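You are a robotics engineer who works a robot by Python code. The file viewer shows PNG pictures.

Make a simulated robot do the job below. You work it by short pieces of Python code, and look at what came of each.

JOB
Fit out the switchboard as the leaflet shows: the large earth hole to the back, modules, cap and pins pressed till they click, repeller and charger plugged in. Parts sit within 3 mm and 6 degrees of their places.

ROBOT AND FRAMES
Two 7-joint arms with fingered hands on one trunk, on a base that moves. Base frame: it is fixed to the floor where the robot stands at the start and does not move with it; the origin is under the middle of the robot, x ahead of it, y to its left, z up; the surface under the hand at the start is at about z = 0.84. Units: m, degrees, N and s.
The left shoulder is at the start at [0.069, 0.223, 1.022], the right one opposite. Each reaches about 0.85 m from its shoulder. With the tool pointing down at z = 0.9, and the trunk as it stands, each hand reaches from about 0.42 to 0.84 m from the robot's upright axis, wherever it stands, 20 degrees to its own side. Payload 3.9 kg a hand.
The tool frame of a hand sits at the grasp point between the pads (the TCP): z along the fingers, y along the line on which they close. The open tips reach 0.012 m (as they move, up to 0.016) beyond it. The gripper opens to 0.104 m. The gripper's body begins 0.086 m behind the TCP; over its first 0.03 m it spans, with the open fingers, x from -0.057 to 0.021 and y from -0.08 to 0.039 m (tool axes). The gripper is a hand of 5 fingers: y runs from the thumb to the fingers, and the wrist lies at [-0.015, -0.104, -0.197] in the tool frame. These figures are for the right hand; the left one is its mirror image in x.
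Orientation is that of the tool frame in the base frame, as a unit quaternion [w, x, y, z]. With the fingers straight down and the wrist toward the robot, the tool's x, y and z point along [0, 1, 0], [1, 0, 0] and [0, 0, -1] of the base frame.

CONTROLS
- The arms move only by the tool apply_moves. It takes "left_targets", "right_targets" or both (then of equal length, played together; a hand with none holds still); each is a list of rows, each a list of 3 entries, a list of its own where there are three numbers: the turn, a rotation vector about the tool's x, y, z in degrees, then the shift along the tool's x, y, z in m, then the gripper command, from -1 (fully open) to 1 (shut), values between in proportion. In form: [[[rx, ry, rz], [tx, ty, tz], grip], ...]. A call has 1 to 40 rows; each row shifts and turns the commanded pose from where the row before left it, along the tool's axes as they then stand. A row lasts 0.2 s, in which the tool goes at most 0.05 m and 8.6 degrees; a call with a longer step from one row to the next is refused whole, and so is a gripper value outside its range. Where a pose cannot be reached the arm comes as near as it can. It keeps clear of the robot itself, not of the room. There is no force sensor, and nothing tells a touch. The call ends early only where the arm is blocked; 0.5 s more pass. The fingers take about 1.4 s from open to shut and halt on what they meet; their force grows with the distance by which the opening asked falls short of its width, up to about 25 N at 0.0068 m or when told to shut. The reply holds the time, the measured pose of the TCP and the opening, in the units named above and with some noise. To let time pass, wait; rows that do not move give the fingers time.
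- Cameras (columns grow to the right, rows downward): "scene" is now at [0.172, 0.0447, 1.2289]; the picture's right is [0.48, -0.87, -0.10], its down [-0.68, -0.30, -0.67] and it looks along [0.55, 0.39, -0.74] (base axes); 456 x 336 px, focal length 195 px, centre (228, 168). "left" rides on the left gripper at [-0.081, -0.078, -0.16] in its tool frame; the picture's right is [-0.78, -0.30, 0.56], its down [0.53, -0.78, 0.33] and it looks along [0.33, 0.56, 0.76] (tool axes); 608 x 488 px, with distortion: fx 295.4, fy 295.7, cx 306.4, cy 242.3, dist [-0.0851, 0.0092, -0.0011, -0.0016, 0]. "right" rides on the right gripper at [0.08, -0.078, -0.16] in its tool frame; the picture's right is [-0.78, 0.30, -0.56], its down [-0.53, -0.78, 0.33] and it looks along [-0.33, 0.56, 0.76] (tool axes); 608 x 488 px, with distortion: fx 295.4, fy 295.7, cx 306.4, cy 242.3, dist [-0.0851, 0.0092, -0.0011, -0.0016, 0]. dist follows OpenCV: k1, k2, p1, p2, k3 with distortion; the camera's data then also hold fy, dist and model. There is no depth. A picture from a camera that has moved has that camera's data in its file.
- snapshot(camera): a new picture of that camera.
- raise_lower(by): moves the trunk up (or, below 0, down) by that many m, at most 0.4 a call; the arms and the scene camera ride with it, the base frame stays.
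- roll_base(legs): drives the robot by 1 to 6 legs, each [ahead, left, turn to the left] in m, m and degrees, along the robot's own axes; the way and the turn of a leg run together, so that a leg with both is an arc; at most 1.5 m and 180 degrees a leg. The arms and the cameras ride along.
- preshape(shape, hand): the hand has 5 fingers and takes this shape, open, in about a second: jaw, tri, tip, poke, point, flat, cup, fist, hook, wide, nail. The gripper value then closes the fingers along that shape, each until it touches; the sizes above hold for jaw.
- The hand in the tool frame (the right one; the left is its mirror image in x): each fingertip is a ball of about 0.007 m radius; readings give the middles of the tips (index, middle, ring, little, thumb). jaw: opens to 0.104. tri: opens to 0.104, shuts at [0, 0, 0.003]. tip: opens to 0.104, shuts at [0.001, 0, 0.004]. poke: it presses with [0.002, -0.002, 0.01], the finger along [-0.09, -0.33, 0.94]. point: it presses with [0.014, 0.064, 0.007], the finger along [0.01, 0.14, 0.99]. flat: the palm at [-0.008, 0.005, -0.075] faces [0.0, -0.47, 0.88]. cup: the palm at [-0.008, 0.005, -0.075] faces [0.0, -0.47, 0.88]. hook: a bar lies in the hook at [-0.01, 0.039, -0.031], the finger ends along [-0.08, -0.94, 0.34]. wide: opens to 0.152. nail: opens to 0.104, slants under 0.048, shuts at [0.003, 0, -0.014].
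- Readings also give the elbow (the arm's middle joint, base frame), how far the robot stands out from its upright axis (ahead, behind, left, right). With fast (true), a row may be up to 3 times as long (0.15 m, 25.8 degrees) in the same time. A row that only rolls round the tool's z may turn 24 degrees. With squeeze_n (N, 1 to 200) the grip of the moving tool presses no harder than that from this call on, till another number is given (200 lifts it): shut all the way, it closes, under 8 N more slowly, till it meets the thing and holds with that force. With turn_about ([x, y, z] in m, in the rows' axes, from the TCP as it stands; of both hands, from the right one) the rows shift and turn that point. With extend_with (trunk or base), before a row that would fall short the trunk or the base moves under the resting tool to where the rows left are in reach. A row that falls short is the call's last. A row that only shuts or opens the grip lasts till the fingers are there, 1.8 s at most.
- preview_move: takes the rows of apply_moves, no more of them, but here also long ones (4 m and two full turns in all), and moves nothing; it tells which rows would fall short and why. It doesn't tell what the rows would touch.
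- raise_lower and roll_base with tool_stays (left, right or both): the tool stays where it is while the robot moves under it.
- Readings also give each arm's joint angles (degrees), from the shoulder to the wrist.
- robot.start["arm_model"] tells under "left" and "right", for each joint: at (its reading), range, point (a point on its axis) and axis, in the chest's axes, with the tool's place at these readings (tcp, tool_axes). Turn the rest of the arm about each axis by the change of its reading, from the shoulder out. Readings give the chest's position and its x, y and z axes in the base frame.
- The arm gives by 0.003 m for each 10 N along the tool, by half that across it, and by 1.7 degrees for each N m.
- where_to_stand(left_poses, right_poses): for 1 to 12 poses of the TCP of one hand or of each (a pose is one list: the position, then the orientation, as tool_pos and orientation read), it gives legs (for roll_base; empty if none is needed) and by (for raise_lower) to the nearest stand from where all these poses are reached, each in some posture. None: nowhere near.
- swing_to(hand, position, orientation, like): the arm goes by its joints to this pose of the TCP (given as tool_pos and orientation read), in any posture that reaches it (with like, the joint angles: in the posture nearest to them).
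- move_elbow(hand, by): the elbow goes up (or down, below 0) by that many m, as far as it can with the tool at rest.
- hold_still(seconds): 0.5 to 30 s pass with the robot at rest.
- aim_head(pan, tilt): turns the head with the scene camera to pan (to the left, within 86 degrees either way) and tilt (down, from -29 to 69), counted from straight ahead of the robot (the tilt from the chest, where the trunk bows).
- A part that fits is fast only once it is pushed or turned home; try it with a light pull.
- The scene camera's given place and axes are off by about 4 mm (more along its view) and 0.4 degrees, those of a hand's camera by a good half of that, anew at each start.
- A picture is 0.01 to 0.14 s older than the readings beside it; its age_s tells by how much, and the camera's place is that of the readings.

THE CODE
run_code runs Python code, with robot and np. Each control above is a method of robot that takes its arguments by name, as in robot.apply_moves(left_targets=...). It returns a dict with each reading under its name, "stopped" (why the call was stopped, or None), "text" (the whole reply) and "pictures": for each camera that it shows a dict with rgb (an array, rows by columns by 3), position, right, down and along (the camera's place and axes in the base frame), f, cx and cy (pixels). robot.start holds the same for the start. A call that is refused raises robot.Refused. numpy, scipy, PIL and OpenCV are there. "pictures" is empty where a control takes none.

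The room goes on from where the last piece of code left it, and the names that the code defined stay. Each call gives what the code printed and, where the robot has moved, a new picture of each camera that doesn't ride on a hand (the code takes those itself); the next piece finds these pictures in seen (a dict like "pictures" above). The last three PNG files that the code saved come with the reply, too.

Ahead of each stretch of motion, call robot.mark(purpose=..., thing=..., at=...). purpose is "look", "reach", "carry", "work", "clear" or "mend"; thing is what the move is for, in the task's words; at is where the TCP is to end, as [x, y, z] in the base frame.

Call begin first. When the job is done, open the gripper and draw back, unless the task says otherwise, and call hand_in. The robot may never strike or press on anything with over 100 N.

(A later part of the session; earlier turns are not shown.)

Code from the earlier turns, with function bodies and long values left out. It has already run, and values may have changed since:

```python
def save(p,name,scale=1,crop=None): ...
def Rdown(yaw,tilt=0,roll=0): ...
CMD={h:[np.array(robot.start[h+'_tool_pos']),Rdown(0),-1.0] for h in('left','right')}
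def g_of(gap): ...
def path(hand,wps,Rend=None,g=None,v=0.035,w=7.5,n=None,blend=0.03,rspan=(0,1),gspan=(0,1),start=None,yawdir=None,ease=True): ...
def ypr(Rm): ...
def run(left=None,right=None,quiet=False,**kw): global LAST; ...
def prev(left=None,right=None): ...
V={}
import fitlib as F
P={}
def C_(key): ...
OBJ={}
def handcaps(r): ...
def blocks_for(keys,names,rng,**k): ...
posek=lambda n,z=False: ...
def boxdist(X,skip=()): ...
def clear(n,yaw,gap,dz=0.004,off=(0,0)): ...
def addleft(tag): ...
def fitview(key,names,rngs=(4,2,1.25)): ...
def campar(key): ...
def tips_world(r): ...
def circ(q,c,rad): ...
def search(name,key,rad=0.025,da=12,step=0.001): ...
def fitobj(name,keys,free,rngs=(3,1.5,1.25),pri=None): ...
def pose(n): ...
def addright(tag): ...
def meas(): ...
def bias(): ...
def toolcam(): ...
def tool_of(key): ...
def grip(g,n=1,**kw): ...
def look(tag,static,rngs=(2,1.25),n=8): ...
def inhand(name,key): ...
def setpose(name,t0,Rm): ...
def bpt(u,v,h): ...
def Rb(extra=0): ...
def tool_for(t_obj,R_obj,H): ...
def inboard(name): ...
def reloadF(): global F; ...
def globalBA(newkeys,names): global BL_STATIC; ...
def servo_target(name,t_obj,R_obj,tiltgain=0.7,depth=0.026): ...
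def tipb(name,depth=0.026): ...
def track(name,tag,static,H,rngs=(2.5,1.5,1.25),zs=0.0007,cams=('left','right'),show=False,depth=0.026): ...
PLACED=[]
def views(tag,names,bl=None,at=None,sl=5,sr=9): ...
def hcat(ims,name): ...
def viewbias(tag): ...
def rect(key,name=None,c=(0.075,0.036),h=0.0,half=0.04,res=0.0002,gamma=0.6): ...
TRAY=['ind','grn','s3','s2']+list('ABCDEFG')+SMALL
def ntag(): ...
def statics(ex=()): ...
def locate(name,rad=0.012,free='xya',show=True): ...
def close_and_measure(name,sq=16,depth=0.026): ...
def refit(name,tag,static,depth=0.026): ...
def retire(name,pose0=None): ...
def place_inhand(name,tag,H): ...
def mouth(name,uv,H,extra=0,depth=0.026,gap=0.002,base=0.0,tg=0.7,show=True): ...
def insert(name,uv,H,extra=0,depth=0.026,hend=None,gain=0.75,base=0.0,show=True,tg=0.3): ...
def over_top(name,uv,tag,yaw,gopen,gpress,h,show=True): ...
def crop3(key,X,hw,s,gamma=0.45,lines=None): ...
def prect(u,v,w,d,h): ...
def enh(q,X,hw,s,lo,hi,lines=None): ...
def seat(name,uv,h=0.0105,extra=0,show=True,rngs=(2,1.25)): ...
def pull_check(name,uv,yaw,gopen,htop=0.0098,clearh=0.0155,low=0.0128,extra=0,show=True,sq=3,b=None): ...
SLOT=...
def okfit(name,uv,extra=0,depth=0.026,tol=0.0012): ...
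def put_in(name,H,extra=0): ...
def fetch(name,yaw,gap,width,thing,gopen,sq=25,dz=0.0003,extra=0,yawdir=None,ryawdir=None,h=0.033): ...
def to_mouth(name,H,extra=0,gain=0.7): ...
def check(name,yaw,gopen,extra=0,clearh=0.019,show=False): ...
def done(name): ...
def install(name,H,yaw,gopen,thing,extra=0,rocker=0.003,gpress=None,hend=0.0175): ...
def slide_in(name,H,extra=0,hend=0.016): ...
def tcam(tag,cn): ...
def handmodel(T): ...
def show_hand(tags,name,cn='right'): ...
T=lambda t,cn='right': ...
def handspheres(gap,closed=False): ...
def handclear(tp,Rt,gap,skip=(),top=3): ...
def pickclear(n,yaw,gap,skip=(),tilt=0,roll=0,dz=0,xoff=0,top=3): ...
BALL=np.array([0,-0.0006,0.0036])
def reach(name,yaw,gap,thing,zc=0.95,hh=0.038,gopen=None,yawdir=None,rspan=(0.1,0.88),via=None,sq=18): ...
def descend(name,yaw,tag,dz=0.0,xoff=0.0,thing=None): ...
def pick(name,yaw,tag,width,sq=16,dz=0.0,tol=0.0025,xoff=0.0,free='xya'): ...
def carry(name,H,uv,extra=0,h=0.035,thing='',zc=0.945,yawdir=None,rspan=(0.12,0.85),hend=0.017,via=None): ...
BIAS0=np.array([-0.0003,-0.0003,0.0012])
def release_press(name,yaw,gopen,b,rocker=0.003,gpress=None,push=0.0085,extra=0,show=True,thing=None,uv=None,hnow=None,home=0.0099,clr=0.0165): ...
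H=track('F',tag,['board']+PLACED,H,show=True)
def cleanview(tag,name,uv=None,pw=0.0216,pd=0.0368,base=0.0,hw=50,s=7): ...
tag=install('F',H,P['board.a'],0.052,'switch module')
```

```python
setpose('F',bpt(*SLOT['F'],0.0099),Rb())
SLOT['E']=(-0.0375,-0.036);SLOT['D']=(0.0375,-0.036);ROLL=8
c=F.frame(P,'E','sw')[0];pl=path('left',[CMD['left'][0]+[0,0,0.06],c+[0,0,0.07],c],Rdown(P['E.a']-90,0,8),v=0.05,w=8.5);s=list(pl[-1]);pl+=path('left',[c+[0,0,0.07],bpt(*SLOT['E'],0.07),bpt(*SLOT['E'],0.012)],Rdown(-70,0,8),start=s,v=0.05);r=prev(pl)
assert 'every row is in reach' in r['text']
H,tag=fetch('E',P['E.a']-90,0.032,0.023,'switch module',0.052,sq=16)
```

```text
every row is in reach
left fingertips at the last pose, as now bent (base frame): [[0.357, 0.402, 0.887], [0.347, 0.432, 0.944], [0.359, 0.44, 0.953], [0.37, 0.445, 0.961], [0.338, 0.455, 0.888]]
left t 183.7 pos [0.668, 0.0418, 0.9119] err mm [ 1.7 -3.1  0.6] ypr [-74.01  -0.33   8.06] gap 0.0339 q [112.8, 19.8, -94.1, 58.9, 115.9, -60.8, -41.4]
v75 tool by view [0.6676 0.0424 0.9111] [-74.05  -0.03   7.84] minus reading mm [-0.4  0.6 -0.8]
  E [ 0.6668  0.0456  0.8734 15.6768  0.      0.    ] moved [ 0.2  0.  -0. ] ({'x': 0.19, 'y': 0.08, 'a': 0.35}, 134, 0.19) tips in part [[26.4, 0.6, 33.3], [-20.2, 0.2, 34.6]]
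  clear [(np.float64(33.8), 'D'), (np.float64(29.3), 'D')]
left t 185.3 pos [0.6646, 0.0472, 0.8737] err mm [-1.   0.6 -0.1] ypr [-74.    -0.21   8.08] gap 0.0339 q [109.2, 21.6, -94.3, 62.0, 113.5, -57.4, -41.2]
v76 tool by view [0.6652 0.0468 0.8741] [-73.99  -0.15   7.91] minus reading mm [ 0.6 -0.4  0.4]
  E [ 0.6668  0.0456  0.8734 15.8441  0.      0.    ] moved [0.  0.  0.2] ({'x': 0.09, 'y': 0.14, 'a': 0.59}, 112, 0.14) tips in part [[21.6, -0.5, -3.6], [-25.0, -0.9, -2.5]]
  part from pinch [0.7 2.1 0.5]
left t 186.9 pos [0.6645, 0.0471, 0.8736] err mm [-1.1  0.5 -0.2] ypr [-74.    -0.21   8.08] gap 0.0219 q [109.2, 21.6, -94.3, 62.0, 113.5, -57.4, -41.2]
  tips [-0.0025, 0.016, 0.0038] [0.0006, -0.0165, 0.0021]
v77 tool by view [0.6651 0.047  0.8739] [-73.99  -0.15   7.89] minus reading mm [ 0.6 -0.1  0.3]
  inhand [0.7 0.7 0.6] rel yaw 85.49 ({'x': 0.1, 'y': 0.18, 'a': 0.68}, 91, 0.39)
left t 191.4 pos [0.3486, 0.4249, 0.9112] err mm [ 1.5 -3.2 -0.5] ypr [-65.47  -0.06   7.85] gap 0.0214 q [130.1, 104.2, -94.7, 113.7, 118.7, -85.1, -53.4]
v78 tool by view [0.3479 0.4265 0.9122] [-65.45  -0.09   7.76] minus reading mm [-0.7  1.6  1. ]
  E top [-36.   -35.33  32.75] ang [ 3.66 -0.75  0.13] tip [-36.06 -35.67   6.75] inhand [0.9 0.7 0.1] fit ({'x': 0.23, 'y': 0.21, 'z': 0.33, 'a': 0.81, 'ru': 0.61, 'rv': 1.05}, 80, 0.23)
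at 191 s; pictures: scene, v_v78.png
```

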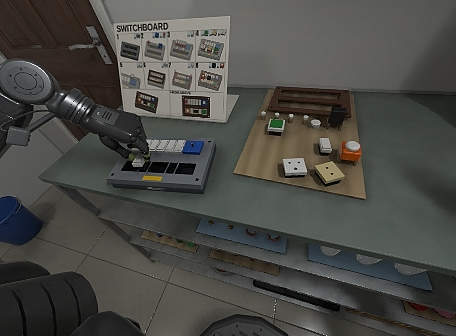

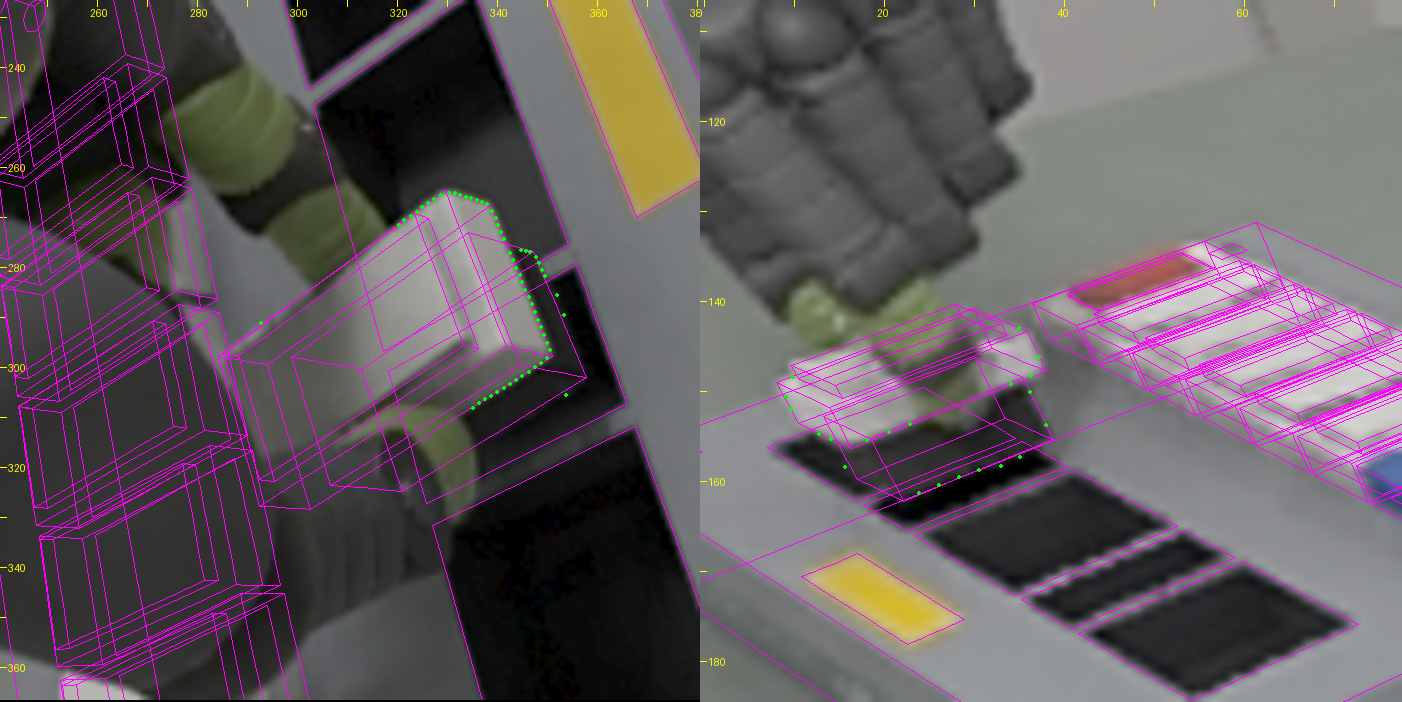

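```python
H,tag=to_mouth('E',H);cleanview(tag,'E')
```

```text
left t 192.1 pos [0.3471, 0.4286, 0.9077] err mm [ 0.3 -0.5  0.7] ypr [-68.99  -0.11   8.14] gap 0.0214 q [129.6, 104.1, -95.4, 112.5, 119.9, -85.8, -58.1]
v79 tool by view [0.3474 0.4287 0.9077] [-68.72  -0.3    8.24] minus reading mm [ 0.3  0.1 -0. ]
  E top [-38.22 -35.1   28.46] ang [ 0.25 -0.29 -0.21] tip [-38.13 -35.23   2.46] inhand [ 0.8  0.6 -0.1] fit ({'x': 0.25, 'y': 0.18, 'z': 0.36, 'a': 0.54, 'ru': 0.64, 'rv': 0.86}, 75, 0.16)
at 192 s; pictures: scene, a.png
```

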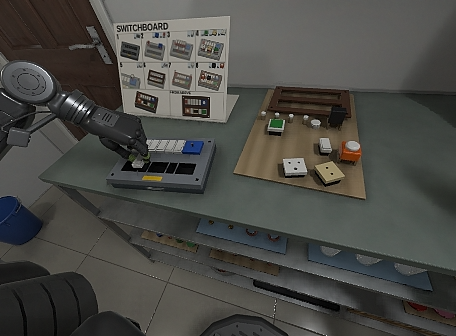

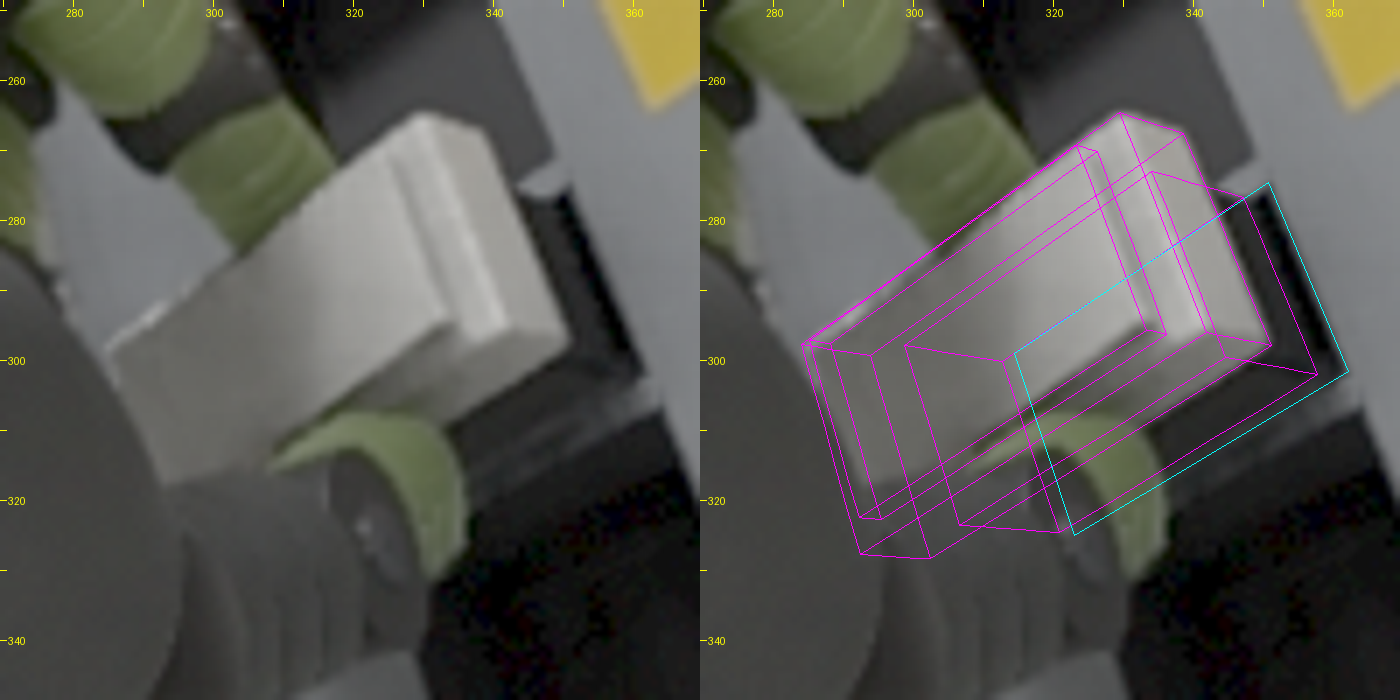

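```python
def finish(name,H,tag,yaw,gopen,thing,extra=0,rocker=0.003,gpress=None,hend=0.0175):
    b=viewbias(tag);b[2]=min(b[2],0.0015);H,tag=slide_in(name,H,extra,hend=hend)
    tag=release_press(name,yaw,gopen,b,rocker=rocker,gpress=gpress,extra=extra,thing=thing,show=False)
    if inboard(name)[0][2]>0.0115:views(tag,['board',name]+PLACED,None,name);raise RuntimeError('not home')
    return check(name,yaw,gopen,extra,clearh=rocker+0.016,show=True)
tag=finish('E',H,tag,P['board.a']-90,0.031,'switch module')
```

```text
left t 193.3 pos [0.3455, 0.4277, 0.8971] err mm [-1.1 -1.1  1.1] ypr [-69.68  -0.06   8.14] gap 0.0214 q [128.7, 104.7, -96.5, 113.0, 119.7, -84.5, -59.7]
v80 tool by view [0.3463 0.4279 0.8974] [-69.55  -0.15   8.33] minus reading mm [0.8 0.2 0.3]
  E top [-37.72 -36.38  18.7 ] ang [-0.77  0.14 -0.6 ] tip [-37.44 -36.32  -7.3 ] inhand [ 1.   0.8 -0.5] fit ({'x': 0.34, 'y': 0.3, 'z': 0.42, 'a': 1.25, 'ru': 0.84, 'rv': 1.4}, 45, 0.18)
left t 198.9 pos [0.3446, 0.4242, 0.9035] err mm [-2.8 -2.9  8.9] ypr [-69.96  -0.13   0.09] gap 0.0 q [126.2, 99.8, -95.7, 107.4, 124.0, -89.1, -56.9]
  tips [-0.0034, -0.0024, 0.0033] [0.0032, -0.0087, 0.003]
v81 tool by view [0.3466 0.4257 0.9035] [-69.87  -0.2    0.12] minus reading mm [2.  1.5 0. ]
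  seat E [-37.38 -35.68   9.72] [ 0.34 -0.    0.  ] ({'x': 0.34, 'y': 0.2, 'z': 0.7, 'a': 0.48}, 76, 0.22) TCP over board 24.1
left t 202.5 pos [0.3479, 0.4254, 0.8913] err mm [-0.1 -1.5 -3.6] ypr [-70.08   0.04  -0.23] gap 0.0214 q [124.6, 100.1, -95.9, 107.6, 123.4, -87.8, -57.8]
  tips [-0.0006, 0.0163, 0.0045] [0.0001, -0.0191, 0.0033]
v82 tool by view [0.3475 0.4273 0.8925] [-69.93  -0.    -0.17] minus reading mm [-0.4  1.9  1.2]
  seat E [-37.64 -35.78  10.14] [ 0.07 -0.    0.  ] ({'x': 0.35, 'y': 0.27, 'z': 0.67, 'a': 0.58}, 69, 0.17) TCP over board 13.1
at 203 s; pictures: scene, v_v82.png
```

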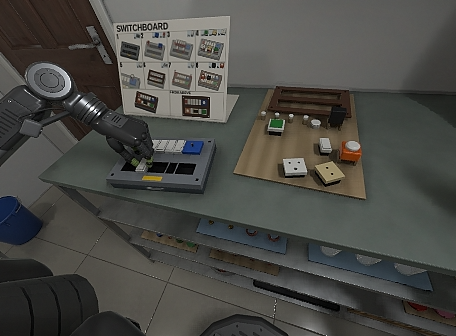

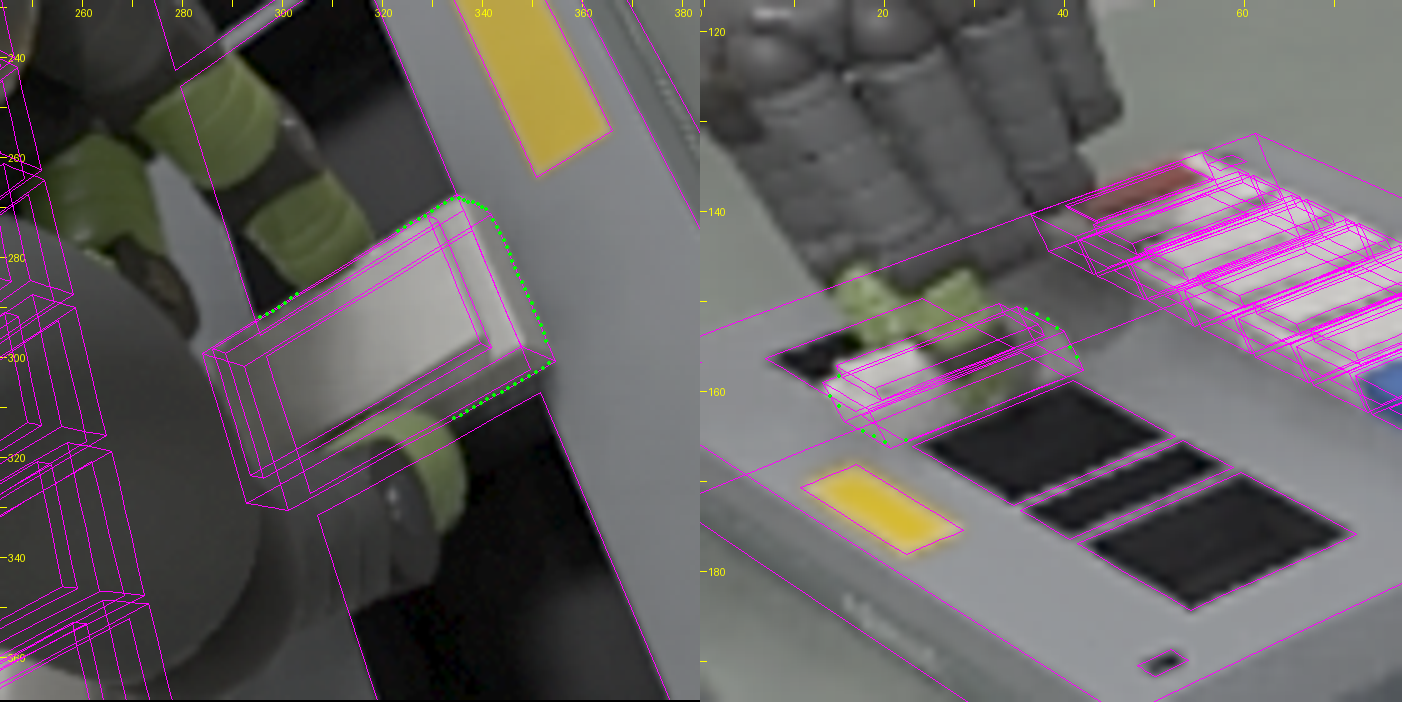

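```python
def reach(name,yaw,gap,thing,zc=0.95,hh=0.038,gopen=None,yawdir=None,rspan=(0.1,0.88),via=None):
    c=F.frame(P,name,OBJ[name])[0];Rg=Rdown(yaw,0,ROLL);p0,R0_,g0=CMD['left']
    robot.mark(purpose='reach',thing=thing,at=c.tolist());c=c-[0,0,0.0036]-Rg@BALL
    s=[p0,R0_,g0];pl=[]
    if gopen is not None:s=[p0,R0_,g_of(gopen)];pl=[tuple(s)]
    pl+=path('left',[[p0[0],p0[1],zc]]+(via or [])+[[c[0],c[1],max(zc,c[2]+hh+0.025)],c+[0,0,hh]],Rg,g=g_of(gap),rspan=rspan,gspan=(0.15,0.6),start=s,blend=0.04,v=0.04,yawdir=yawdir)
    return run(pl+[pl[-1]])
def carry(name,H,uv,extra=0,h=0.035,thing='',zc=0.945,yawdir=None,rspan=(0.12,0.85),hend=0.017,via=None):
    tp,Rt=tool_for(bpt(uv[0],uv[1],h),Rb(extra),H);y=ypr(Rt)[0];dy=(y-P['board.a']+45)%90-45;Rt=Rdown(y-0.7*dy,0,ROLL)
    tp=bpt(uv[0],uv[1],h)-Rt@H[0]
    robot.mark(purpose='carry',thing=thing,at=(tp-[0,0,h-hend]).tolist())
    p0=CMD['left'][0];tp=tp-BIAS0
    pl=path('left',[[p0[0],p0[1],zc]]+(via or [])+[[tp[0],tp[1],max(zc,tp[2]+0.025)],tp],Rt,rspan=rspan,blend=0.035,v=0.038,yawdir=yawdir)
    if name in TRAY:TRAY.remove(name)
    return run(pl+[pl[-1]])
ROLL=0
print(handclear(bpt(*SLOT['D'],0.012),Rdown(20),0.052,skip=('D',)))
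H,tag=fetch('D',P['D.a'],0.054,0.045,'switch module',0.033,sq=16)
```

```text
[(0.5, 'board', 'th'), (7.9, 'F', 'idx'), (12.8, 'reg', 'idx')]
left t 208.1 pos [0.6081, 0.0373, 0.9106] err mm [-1.5 -0.7 -0.8] ypr [18.96 -0.07 -0.09] gap 0.0527 q [122.7, 15.5, -102.7, 86.5, 73.0, -83.7, 90.8]
v83 tool by view [0.6083 0.037  0.9104] [18.99 -0.17 -0.11] minus reading mm [ 0.2 -0.3 -0.2]
  D [ 0.6089  0.0377  0.8734 19.091   0.      0.    ] moved [-0.1 -0.1  0.1] ({'x': 0.1, 'y': 0.07, 'a': 0.31}, 158, 0.21) tips in part [[-0.0, 32.9, 32.6], [-0.1, -36.2, 34.2]]
  clear [(np.float64(46.2), 'rep'), (np.float64(20.8), 's2')]
left t 209.0 pos [0.6112, 0.0382, 0.8744] err mm [ 0.8 -0.4  0. ] ypr [18.96 -0.09  0.07] gap 0.0527 q [119.1, 15.5, -104.2, 87.5, 69.5, -81.8, 93.3]
v84 tool by view [0.6103 0.0375 0.8738] [18.98 -0.08 -0.07] minus reading mm [-0.9 -0.7 -0.6]
  D [ 0.6089  0.0378  0.8734 19.1525  0.      0.    ] moved [0.  0.1 0.1] ({'x': 0.11, 'y': 0.07, 'a': 0.28}, 150, 0.25) tips in part [[0.3, 35.0, -4.1], [0.2, -34.1, -2.4]]
  part from pinch [ 0.8 -0.7  0.1]
left t 210.3 pos [0.6121, 0.038, 0.8726] err mm [ 1.7 -0.6 -1.8] ypr [18.96 -0.09  0.07] gap 0.04 q [119.1, 15.6, -104.2, 87.6, 69.4, -81.7, 93.4]
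  tips [-0.0009, 0.0251, 0.0035] [0.0, -0.0281, 0.0025]
v85 tool by view [0.6104 0.0379 0.873 ] [19.02 -0.14 -0.1 ] minus reading mm [-1.7 -0.1  0.4]
  inhand [ 0.6  0.2 -0.3] rel yaw 0.76 ({'x': 0.16, 'y': 0.09, 'a': 0.29}, 114, 0.14)
left t 214.4 pos [0.3744, 0.358, 0.9106] err mm [ 0.7  1.4 -0.3] ypr [19.38  0.07  0.09] gap 0.0383 q [136.6, 92.7, -99.9, 141.5, 74.1, -92.0, 65.4]
v86 tool by view [0.3732 0.3575 0.9122] [19.46  0.07 -0.08] minus reading mm [-1.2 -0.5  1.6]
  D top [ 34.99 -35.25  33.15] ang [-2.09 -0.7  -0.07] tip [ 35.03 -35.57   7.15] inhand [ 1.9  0.7 -0.3] fit ({'x': 0.35, 'y': 0.29, 'z': 0.37, 'a': 0.49, 'ru': 0.83, 'rv': 0.53}, 133, 0.22)
at 214 s; pictures: scene, v_v86.png
```

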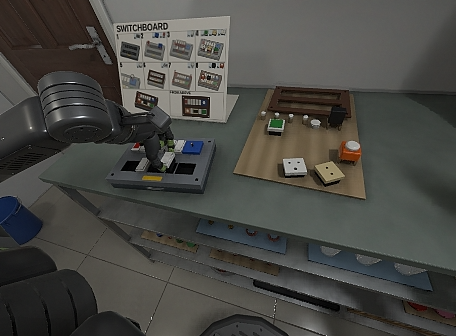

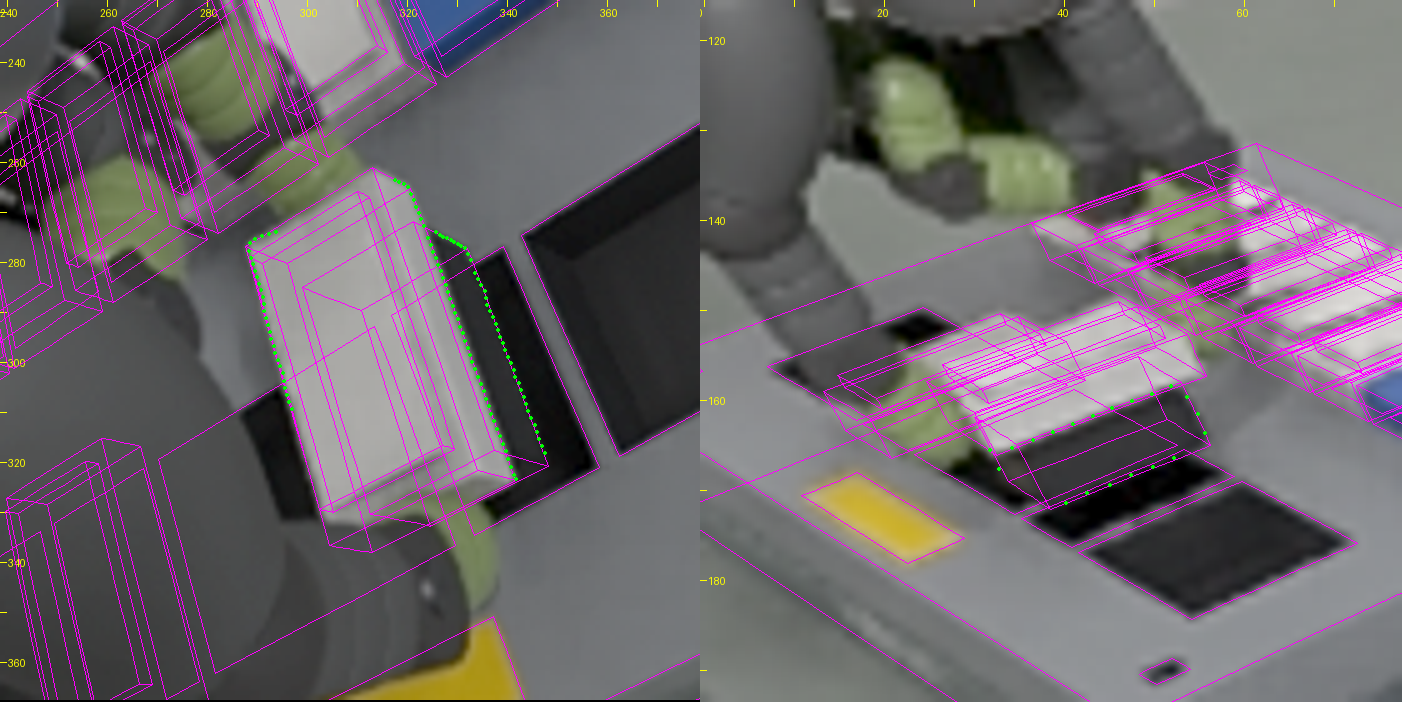

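```python
r=prev(path('left',[bpt(*SLOT['D'],0.011)],Rdown(21),v=0.008));assert 'every row is in reach' in r['text']
H,tag=to_mouth('D',H);tag=finish('D',H,tag,P['board.a'],0.052,'switch module')
```

```text
every row is in reach
left fingertips at the last pose, as now bent (base frame): [[0.397, 0.366, 0.886], [0.367, 0.364, 0.948], [0.36, 0.378, 0.956], [0.354, 0.389, 0.96], [0.347, 0.349, 0.887]]
left t 215.3 pos [0.3736, 0.3542, 0.9058] err mm [-0.4 -0.7  0.1] ypr [21.86 -0.41  0.  ] gap 0.0388 q [135.5, 91.6, -100.5, 142.8, 72.0, -92.8, 69.9]
v87 tool by view [0.3736 0.354  0.9063] [21.72 -0.41 -0.02] minus reading mm [ 0.  -0.2  0.5]
  D top [ 38.67 -36.21  27.55] ang [ 1.08 -0.67 -1.83] tip [ 39.51 -36.52   1.57] inhand [ 1.7  0.6 -0.6] fit ({'x': 0.32, 'y': 0.31, 'z': 0.43, 'a': 0.43, 'ru': 0.8, 'rv': 0.42}, 105, 0.18)
left t 216.2 pos [0.3738, 0.3561, 0.9035] err mm [-0.   0.2 -1.8] ypr [21.03 -0.66  0.87] gap 0.0388 q [135.2, 91.7, -100.4, 142.9, 71.5, -92.7, 68.7]
v88 tool by view [0.3736 0.3553 0.9058] [21.06 -0.82  0.74] minus reading mm [-0.2 -0.8  2.3]
  D top [ 37.44 -35.45  26.9 ] ang [ 0.62 -0.74 -0.5 ] tip [ 37.67 -35.78   0.9 ] inhand [ 1.7  1.  -0.5] fit ({'x': 0.38, 'y': 0.32, 'z': 0.39, 'a': 0.54, 'ru': 0.87, 'rv': 0.77}, 95, 0.17)
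left t 217.3 pos [0.3741, 0.354, 0.8983] err mm [ 0.3 -1.9  2.4] ypr [20.1  -0.81  0.84] gap 0.0385 q [133.9, 92.8, -101.0, 143.4, 69.9, -90.8, 67.7]
v89 tool by view [0.3736 0.3551 0.8983] [20.   -0.98  0.75] minus reading mm [-0.5  1.1 -0. ]
  D top [ 37.8  -35.02  19.66] ang [ 0.56 -0.65 -0.64] tip [ 38.09 -35.32  -6.34] inhand [ 1.5  1.4 -0.8] fit ({'x': 0.41, 'y': 0.34, 'z': 0.41, 'a': 0.55, 'ru': 0.9, 'rv': 0.88}, 86, 0.19)
left t 225.1 pos [0.379, 0.3583, 0.9053] err mm [ 4.7  0.5 10.4] ypr [20.2  -1.65  0.03] gap 0.003 q [133.0, 93.2, -99.1, 142.3, 70.3, -90.2, 66.8]
  tips [0.0004, 0.0134, 0.005] [0.0001, 0.0048, -0.0004]
v90 tool by view [0.379  0.359  0.9039] [20.28 -1.64 -0.05] minus reading mm [-0.   0.7 -1.4]
  seat D [ 36.07 -32.99   8.44] [-2.15 -0.    0.  ] ({'x': 0.19, 'y': 0.38, 'z': 0.77, 'a': 0.4}, 84, 0.32) TCP over board 24.5
left t 228.4 pos [0.3733, 0.3581, 0.8931] err mm [-0.6  1.  -1.8] ypr [20.11  0.04  0.25] gap 0.0424 q [131.1, 93.5, -99.1, 142.9, 70.3, -89.8, 67.2]
  tips [0.0002, 0.0271, 0.0044] [0.001, -0.0293, 0.0028]
v91 tool by view [0.3732 0.3569 0.8933] [20.11  0.02  0.13] minus reading mm [-0.1 -1.2  0.2]
  seat D [ 37.19 -35.78  11.28] [-0.32 -0.    0.  ] ({'x': 0.27, 'y': 0.49, 'z': 0.74, 'a': 0.4}, 63, 0.29) TCP over board 13.9
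at 228 s; pictures: scene, v_v91.png
```

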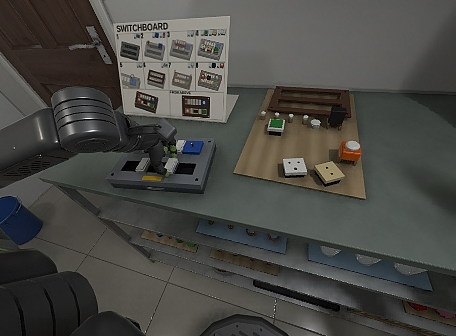

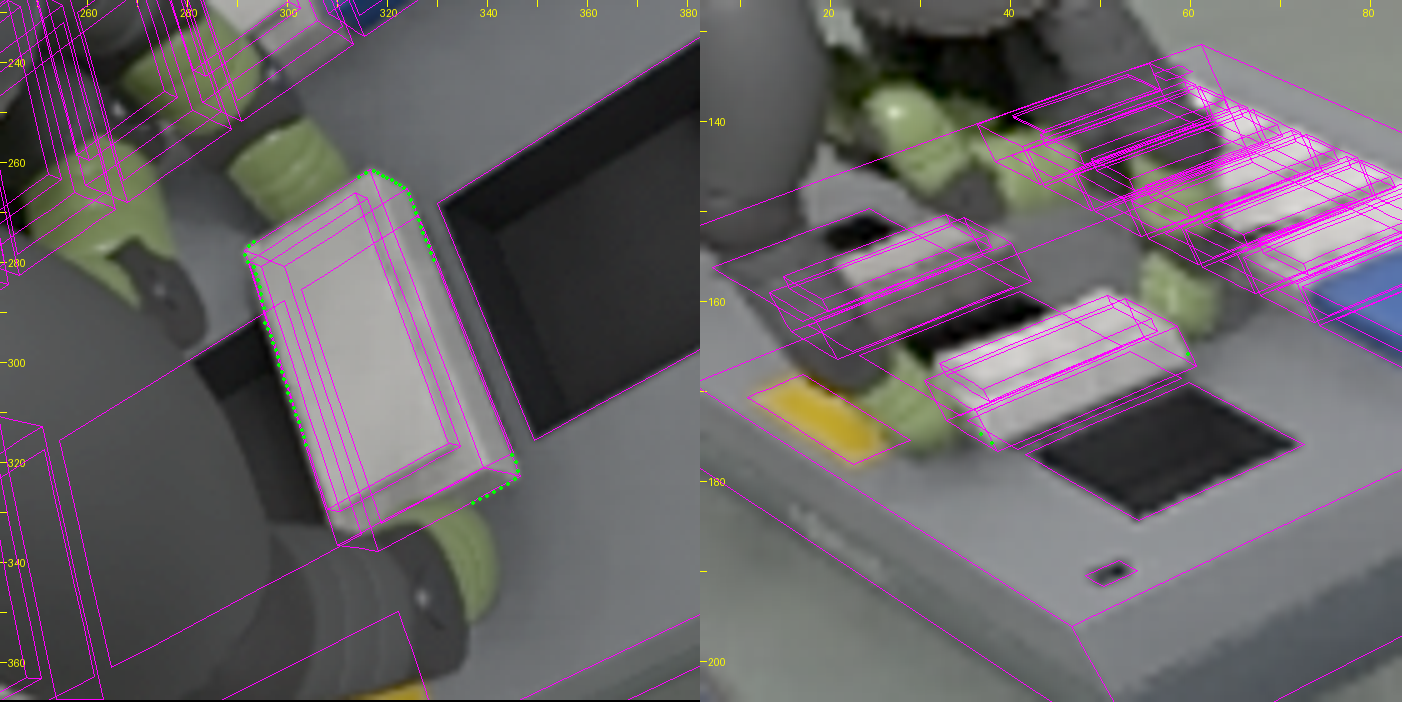

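```python
for t in('v90','v91'):
    for h in(0.010,0.012):
        setpose('D',bpt(*SLOT['D'],h),Rb());o=fitobj('D',[t+'left',t+'right'],['x','y','z','a','ru','rv'],(2.5,1.5,1.25),pri={'D.ru':(0,5),'D.rv':(0,5)});print(t,np.round(inboard('D')[0]*1e3,2),inboard('D')[1],o[1:])
setpose('D',bpt(*SLOT['D'],0.0099),Rb());ls=[(w,(255,0,255)) for w in F.wire(P,'D','sw_s')];c=bpt(*SLOT['D'],0.008)
hcat([crop3('v90left',c,50,7,0.5,ls),crop3('v91left',c,50,7,0.5,ls)],'a.png');hcat([crop3('v90right',c,24,11,0.6),crop3('v91right',c,24,11,0.6),crop3('v91right',c,24,11,0.6,ls)],'b.png')
```

```text
v90 [ 37.85 -33.86  12.27] [ 0.28 -6.4   1.75] ({'x': 0.15, 'y': 0.58, 'z': 0.87, 'a': 0.66, 'ru': 1.08, 'rv': 1.82}, 92, 0.23)
v90 [ 37.89 -33.88  12.33] [ 0.31 -6.46  1.88] ({'x': 0.14, 'y': 0.57, 'z': 0.85, 'a': 0.64, 'ru': 1.07, 'rv': 1.79}, 93, 0.2)
v91 [ 37.19 -35.67  11.07] [-0.34  0.19  1.11] ({'x': 0.32, 'y': 0.62, 'z': 0.98, 'a': 0.81, 'ru': 1.67, 'rv': 2.22}, 65, 0.29)
v91 [ 37.43 -35.85  11.52] [-0.19 -0.4   0.96] ({'x': 0.33, 'y': 0.68, 'z': 1.08, 'a': 0.8, 'ru': 1.74, 'rv': 2.23}, 56, 0.28)
at 228 s; pictures: a.png, b.png
```

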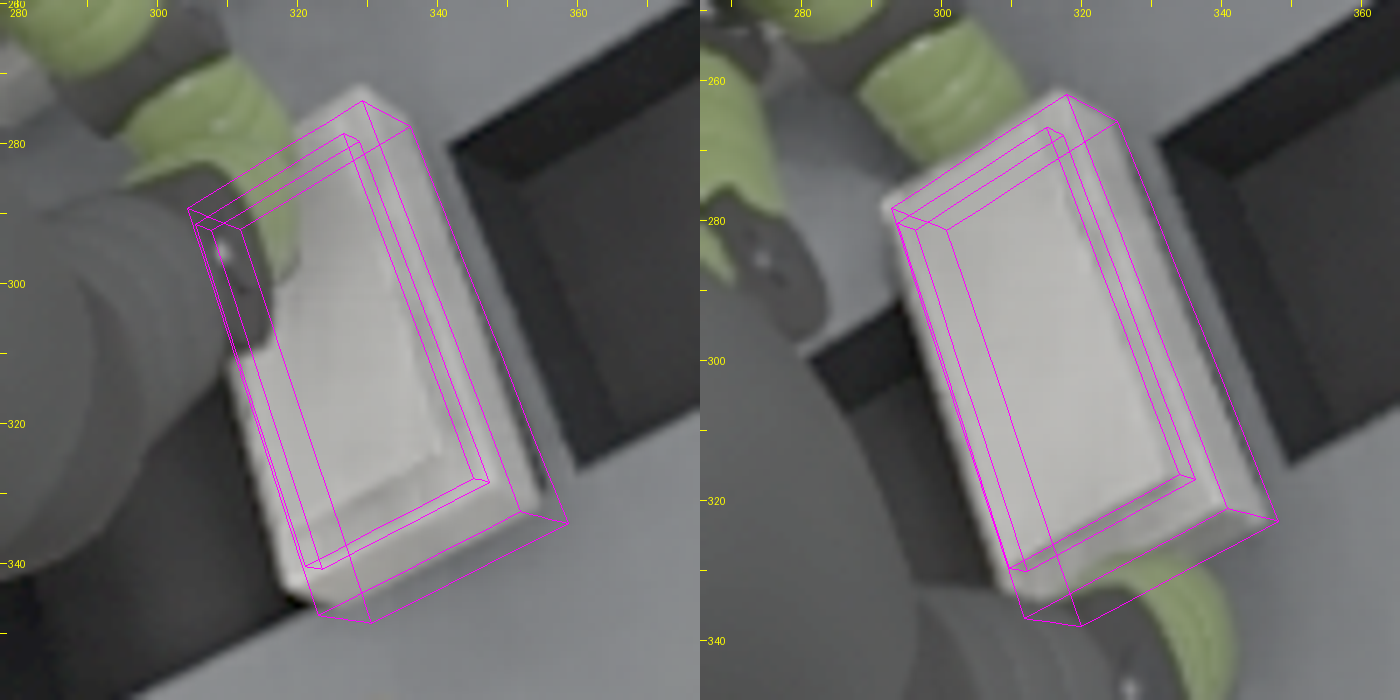

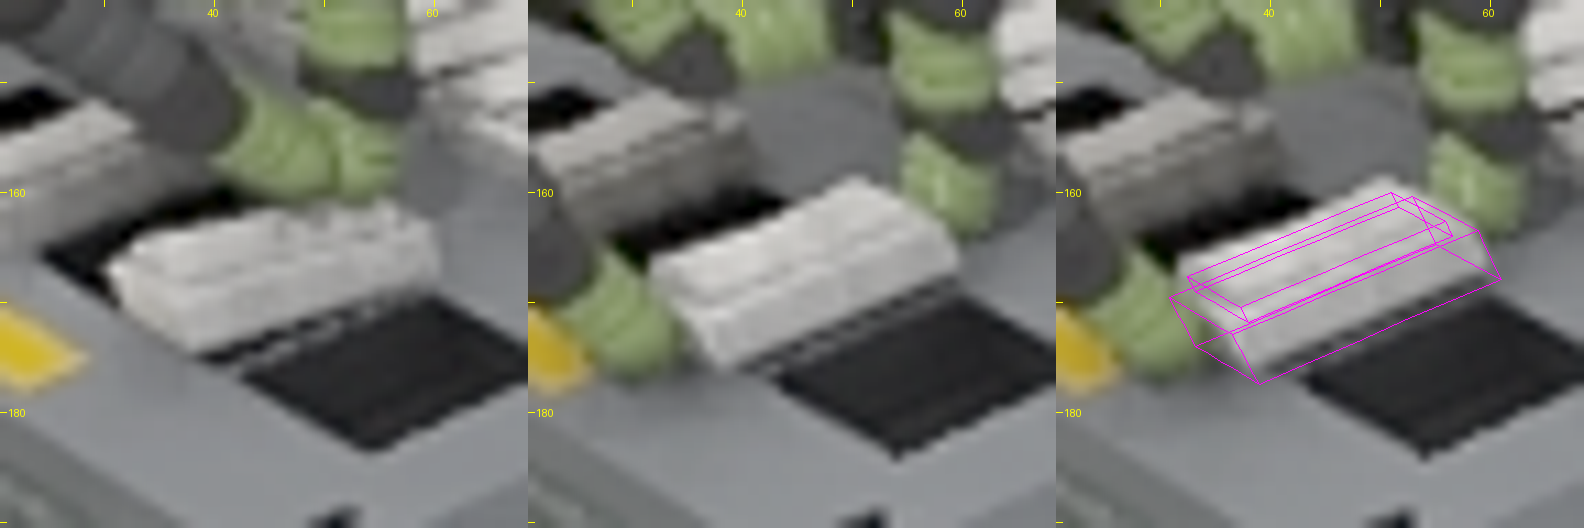

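```python
robot.mark(purpose='mend',thing='switch module',at=bpt(*SLOT['D'],0.0245).tolist())
b=np.array([0.0,0.0,0.0])
tag=release_press('D',P['board.a'],0.052,b,gpress=0.012,hnow=0.0125,show=False,push=0.009)
def seat6(name,tag,extra=0):
    o=fitobj(name,[tag+'left',tag+'right'],['x','y','z','a','ru','rv'],(2.5,1.5,1.25),pri={name+'.ru':(0,5),name+'.rv':(0,5)});print('  6dof',np.round(inboard(name)[0]*1e3,2),inboard(name)[1],o[1:])
def homeview(name,tag,extra=0,fn='a.png'):
    keep=F.frame(P,name,OBJ[name]);setpose(name,bpt(*SLOT[name],0.0099),Rb(extra));ls=[(w,(255,0,255)) for w in F.wire(P,name,OBJ[name])];c=bpt(*SLOT[name],0.008);setpose(name,*keep)
    hcat([crop3(tag+'left',c,52,5,0.5,ls),crop3(tag+'right',c,24,11,0.6),crop3(tag+'right',c,24,11,0.6,ls)],fn)
seat6('D',tag);homeview('D',tag)
```

```text
left t 233.6 pos [0.3743, 0.3568, 0.9053] err mm [ 0.2 -0.4 10.5] ypr [20.11 -0.96 -0.17] gap 0.0107 q [131.1, 93.3, -96.9, 142.2, 71.4, -90.3, 66.7]
  tips [-0.0011, 0.0106, 0.0041] [-0.0001, -0.0108, 0.0022]
v92 tool by view [0.3747 0.3572 0.9051] [20.18 -0.94 -0.28] minus reading mm [ 0.4  0.4 -0.2]
  seat D [ 37.18 -36.07   9.07] [ 0.24 -0.    0.  ] ({'x': 0.19, 'y': 0.36, 'z': 0.74, 'a': 0.34}, 90, 0.26) TCP over board 25.7
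  6dof [ 37.63 -36.24  10.01] [ 0.98 -1.95  0.82] ({'x': 0.18, 'y': 0.47, 'z': 0.77, 'a': 0.56, 'ru': 1.3, 'rv': 2.05}, 93, 0.22)
at 234 s; pictures: scene, a.png
```

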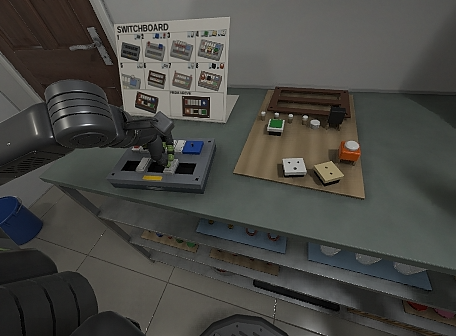

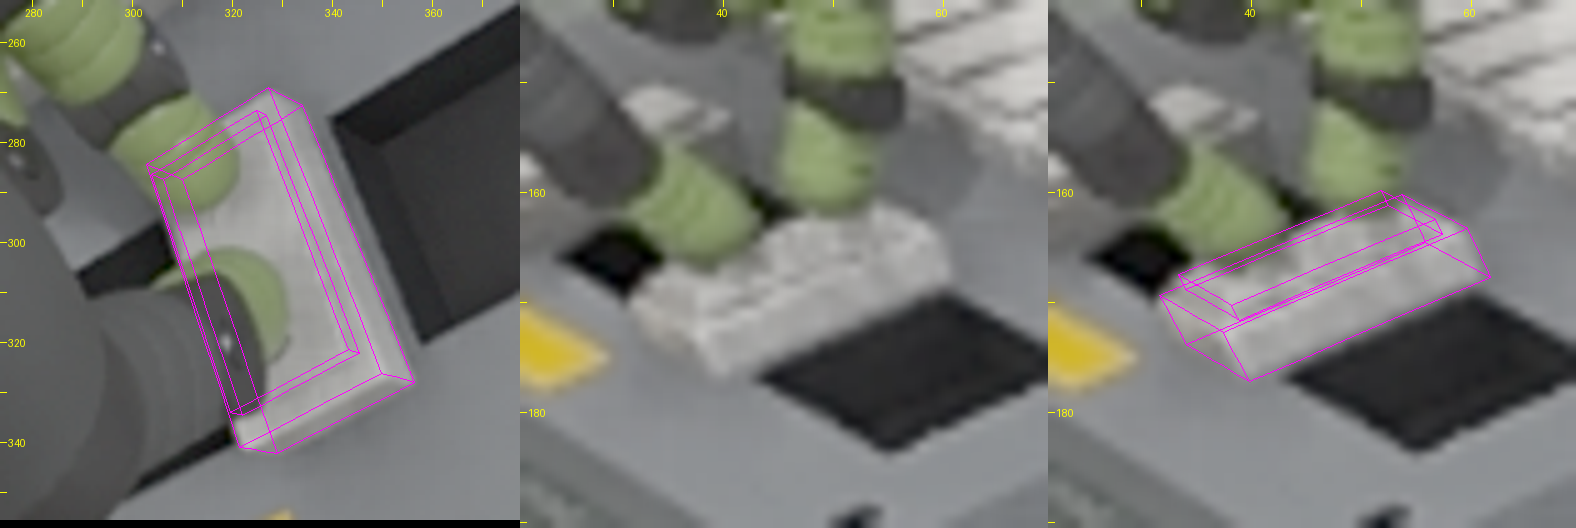

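```python
tag=check('D',P['board.a'],0.052);homeview('D',tag)
for n,y0,y1 in(('grn',P['grn.a'],20),('grn',P['grn.a'],-160),('s2',P['s2.a'],20),('s3',26.5,-160),('s3',-153.5,20)):
    c=F.frame(P,n,OBJ[n])[0];print('==',n,round(y0),y1)
    a=[(c+[0,0,0.07],Rdown(y),-0.) for y in np.linspace(20,y0,3)[1:]]+[(c,Rdown(y0),0.)]
    e=bpt(*SLOT[n],0.07);a+=[(c+[0,0,0.07],Rdown(y0),0.)]+[((c+[0,0,0.07])*(1-t)+e*t,Rdown(y0+(y1-y0)*t),0.) for t in(0.33,0.66,1)]+[(bpt(*SLOT[n],0.011),Rdown(y1),0.)]
    prev(a)
```

```text
left t 236.9 pos [0.3743, 0.356, 0.8939] err mm [ 0.4 -1.1 -1. ] ypr [20.04 -0.09  0.07] gap 0.044 q [129.0, 93.4, -97.2, 142.9, 70.2, -89.7, 67.3]
  tips [0.0006, 0.0266, 0.0023] [0.0002, -0.0301, 0.003]
v93 tool by view [0.3733 0.3568 0.8929] [20.06  0.   -0.02] minus reading mm [-1.   0.8 -1. ]
  seat D [ 36.58 -35.48   7.99] [-0.01 -0.    0.  ] ({'x': 0.33, 'y': 0.47, 'z': 0.76, 'a': 0.31}, 84, 0.19) TCP over board 13.5
== grn -78 20
every row is in reach
left fingertips at the last pose, as now bent (base frame): [[0.411, 0.331, 0.886], [0.38, 0.329, 0.94], [0.37, 0.342, 0.948], [0.366, 0.352, 0.954], [0.357, 0.311, 0.886]]
== grn -78 -160
every row is in reach
left fingertips at the last pose, as now bent (base frame): [[0.36, 0.312, 0.886], [0.391, 0.314, 0.94], [0.401, 0.3, 0.948], [0.405, 0.29, 0.954], [0.414, 0.332, 0.886]]
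== s2 -48 20
every row is in reach
left fingertips at the last pose, as now bent (base frame): [[0.385, 0.401, 0.886], [0.354, 0.399, 0.94], [0.345, 0.413, 0.948], [0.34, 0.423, 0.954], [0.332, 0.382, 0.886]]
== s3 26 -160
left hand would fall short: row 7, 8 (row 7: joint 3, 6 at its end (1 is at the shoulder); short by 0.039 m and 18.0 degrees; another posture of the arm reaches the last pose; with extend_with the robot looks for a place from which the rows are in reach)
left fingertips at the last pose, as now bent (base frame): [[0.309, 0.453, 0.886], [0.34, 0.455, 0.94], [0.35, 0.441, 0.948], [0.354, 0.431, 0.954], [0.363, 0.473, 0.886]]
== s3 -154 20
every row is in reach
left fingertips at the last pose, as now bent (base frame): [[0.36, 0.472, 0.886], [0.328, 0.47, 0.94], [0.319, 0.483, 0.948], [0.315, 0.493, 0.954], [0.306, 0.452, 0.886]]
at 237 s; pictures: scene, a.png
```

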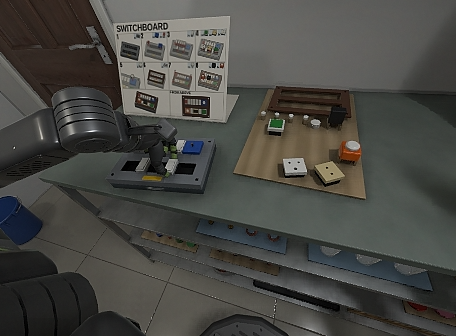

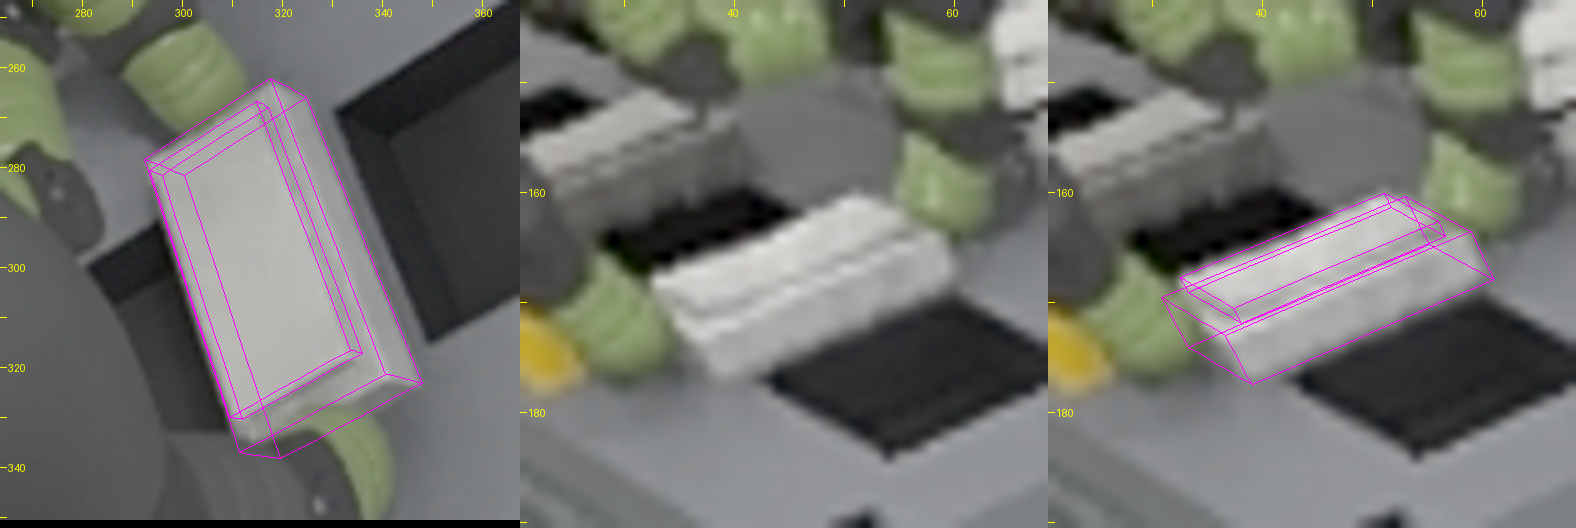

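```python
setpose('D',bpt(*SLOT['D'],0.0099),Rb())
hcat([crop3('v82left',bpt(0,0.03,0.005),120,4,0.55),crop3('v78left',bpt(0,0.03,0.005),120,3,0.55)],'a.png')
hcat([crop3('v83right',bpt(0,0.0,0.005),60,9,0.7)],'b.png');save(V['v93']['left'],'l.png',2)
```

```text
at 237 s; pictures: a.png, b.png, l.png
```

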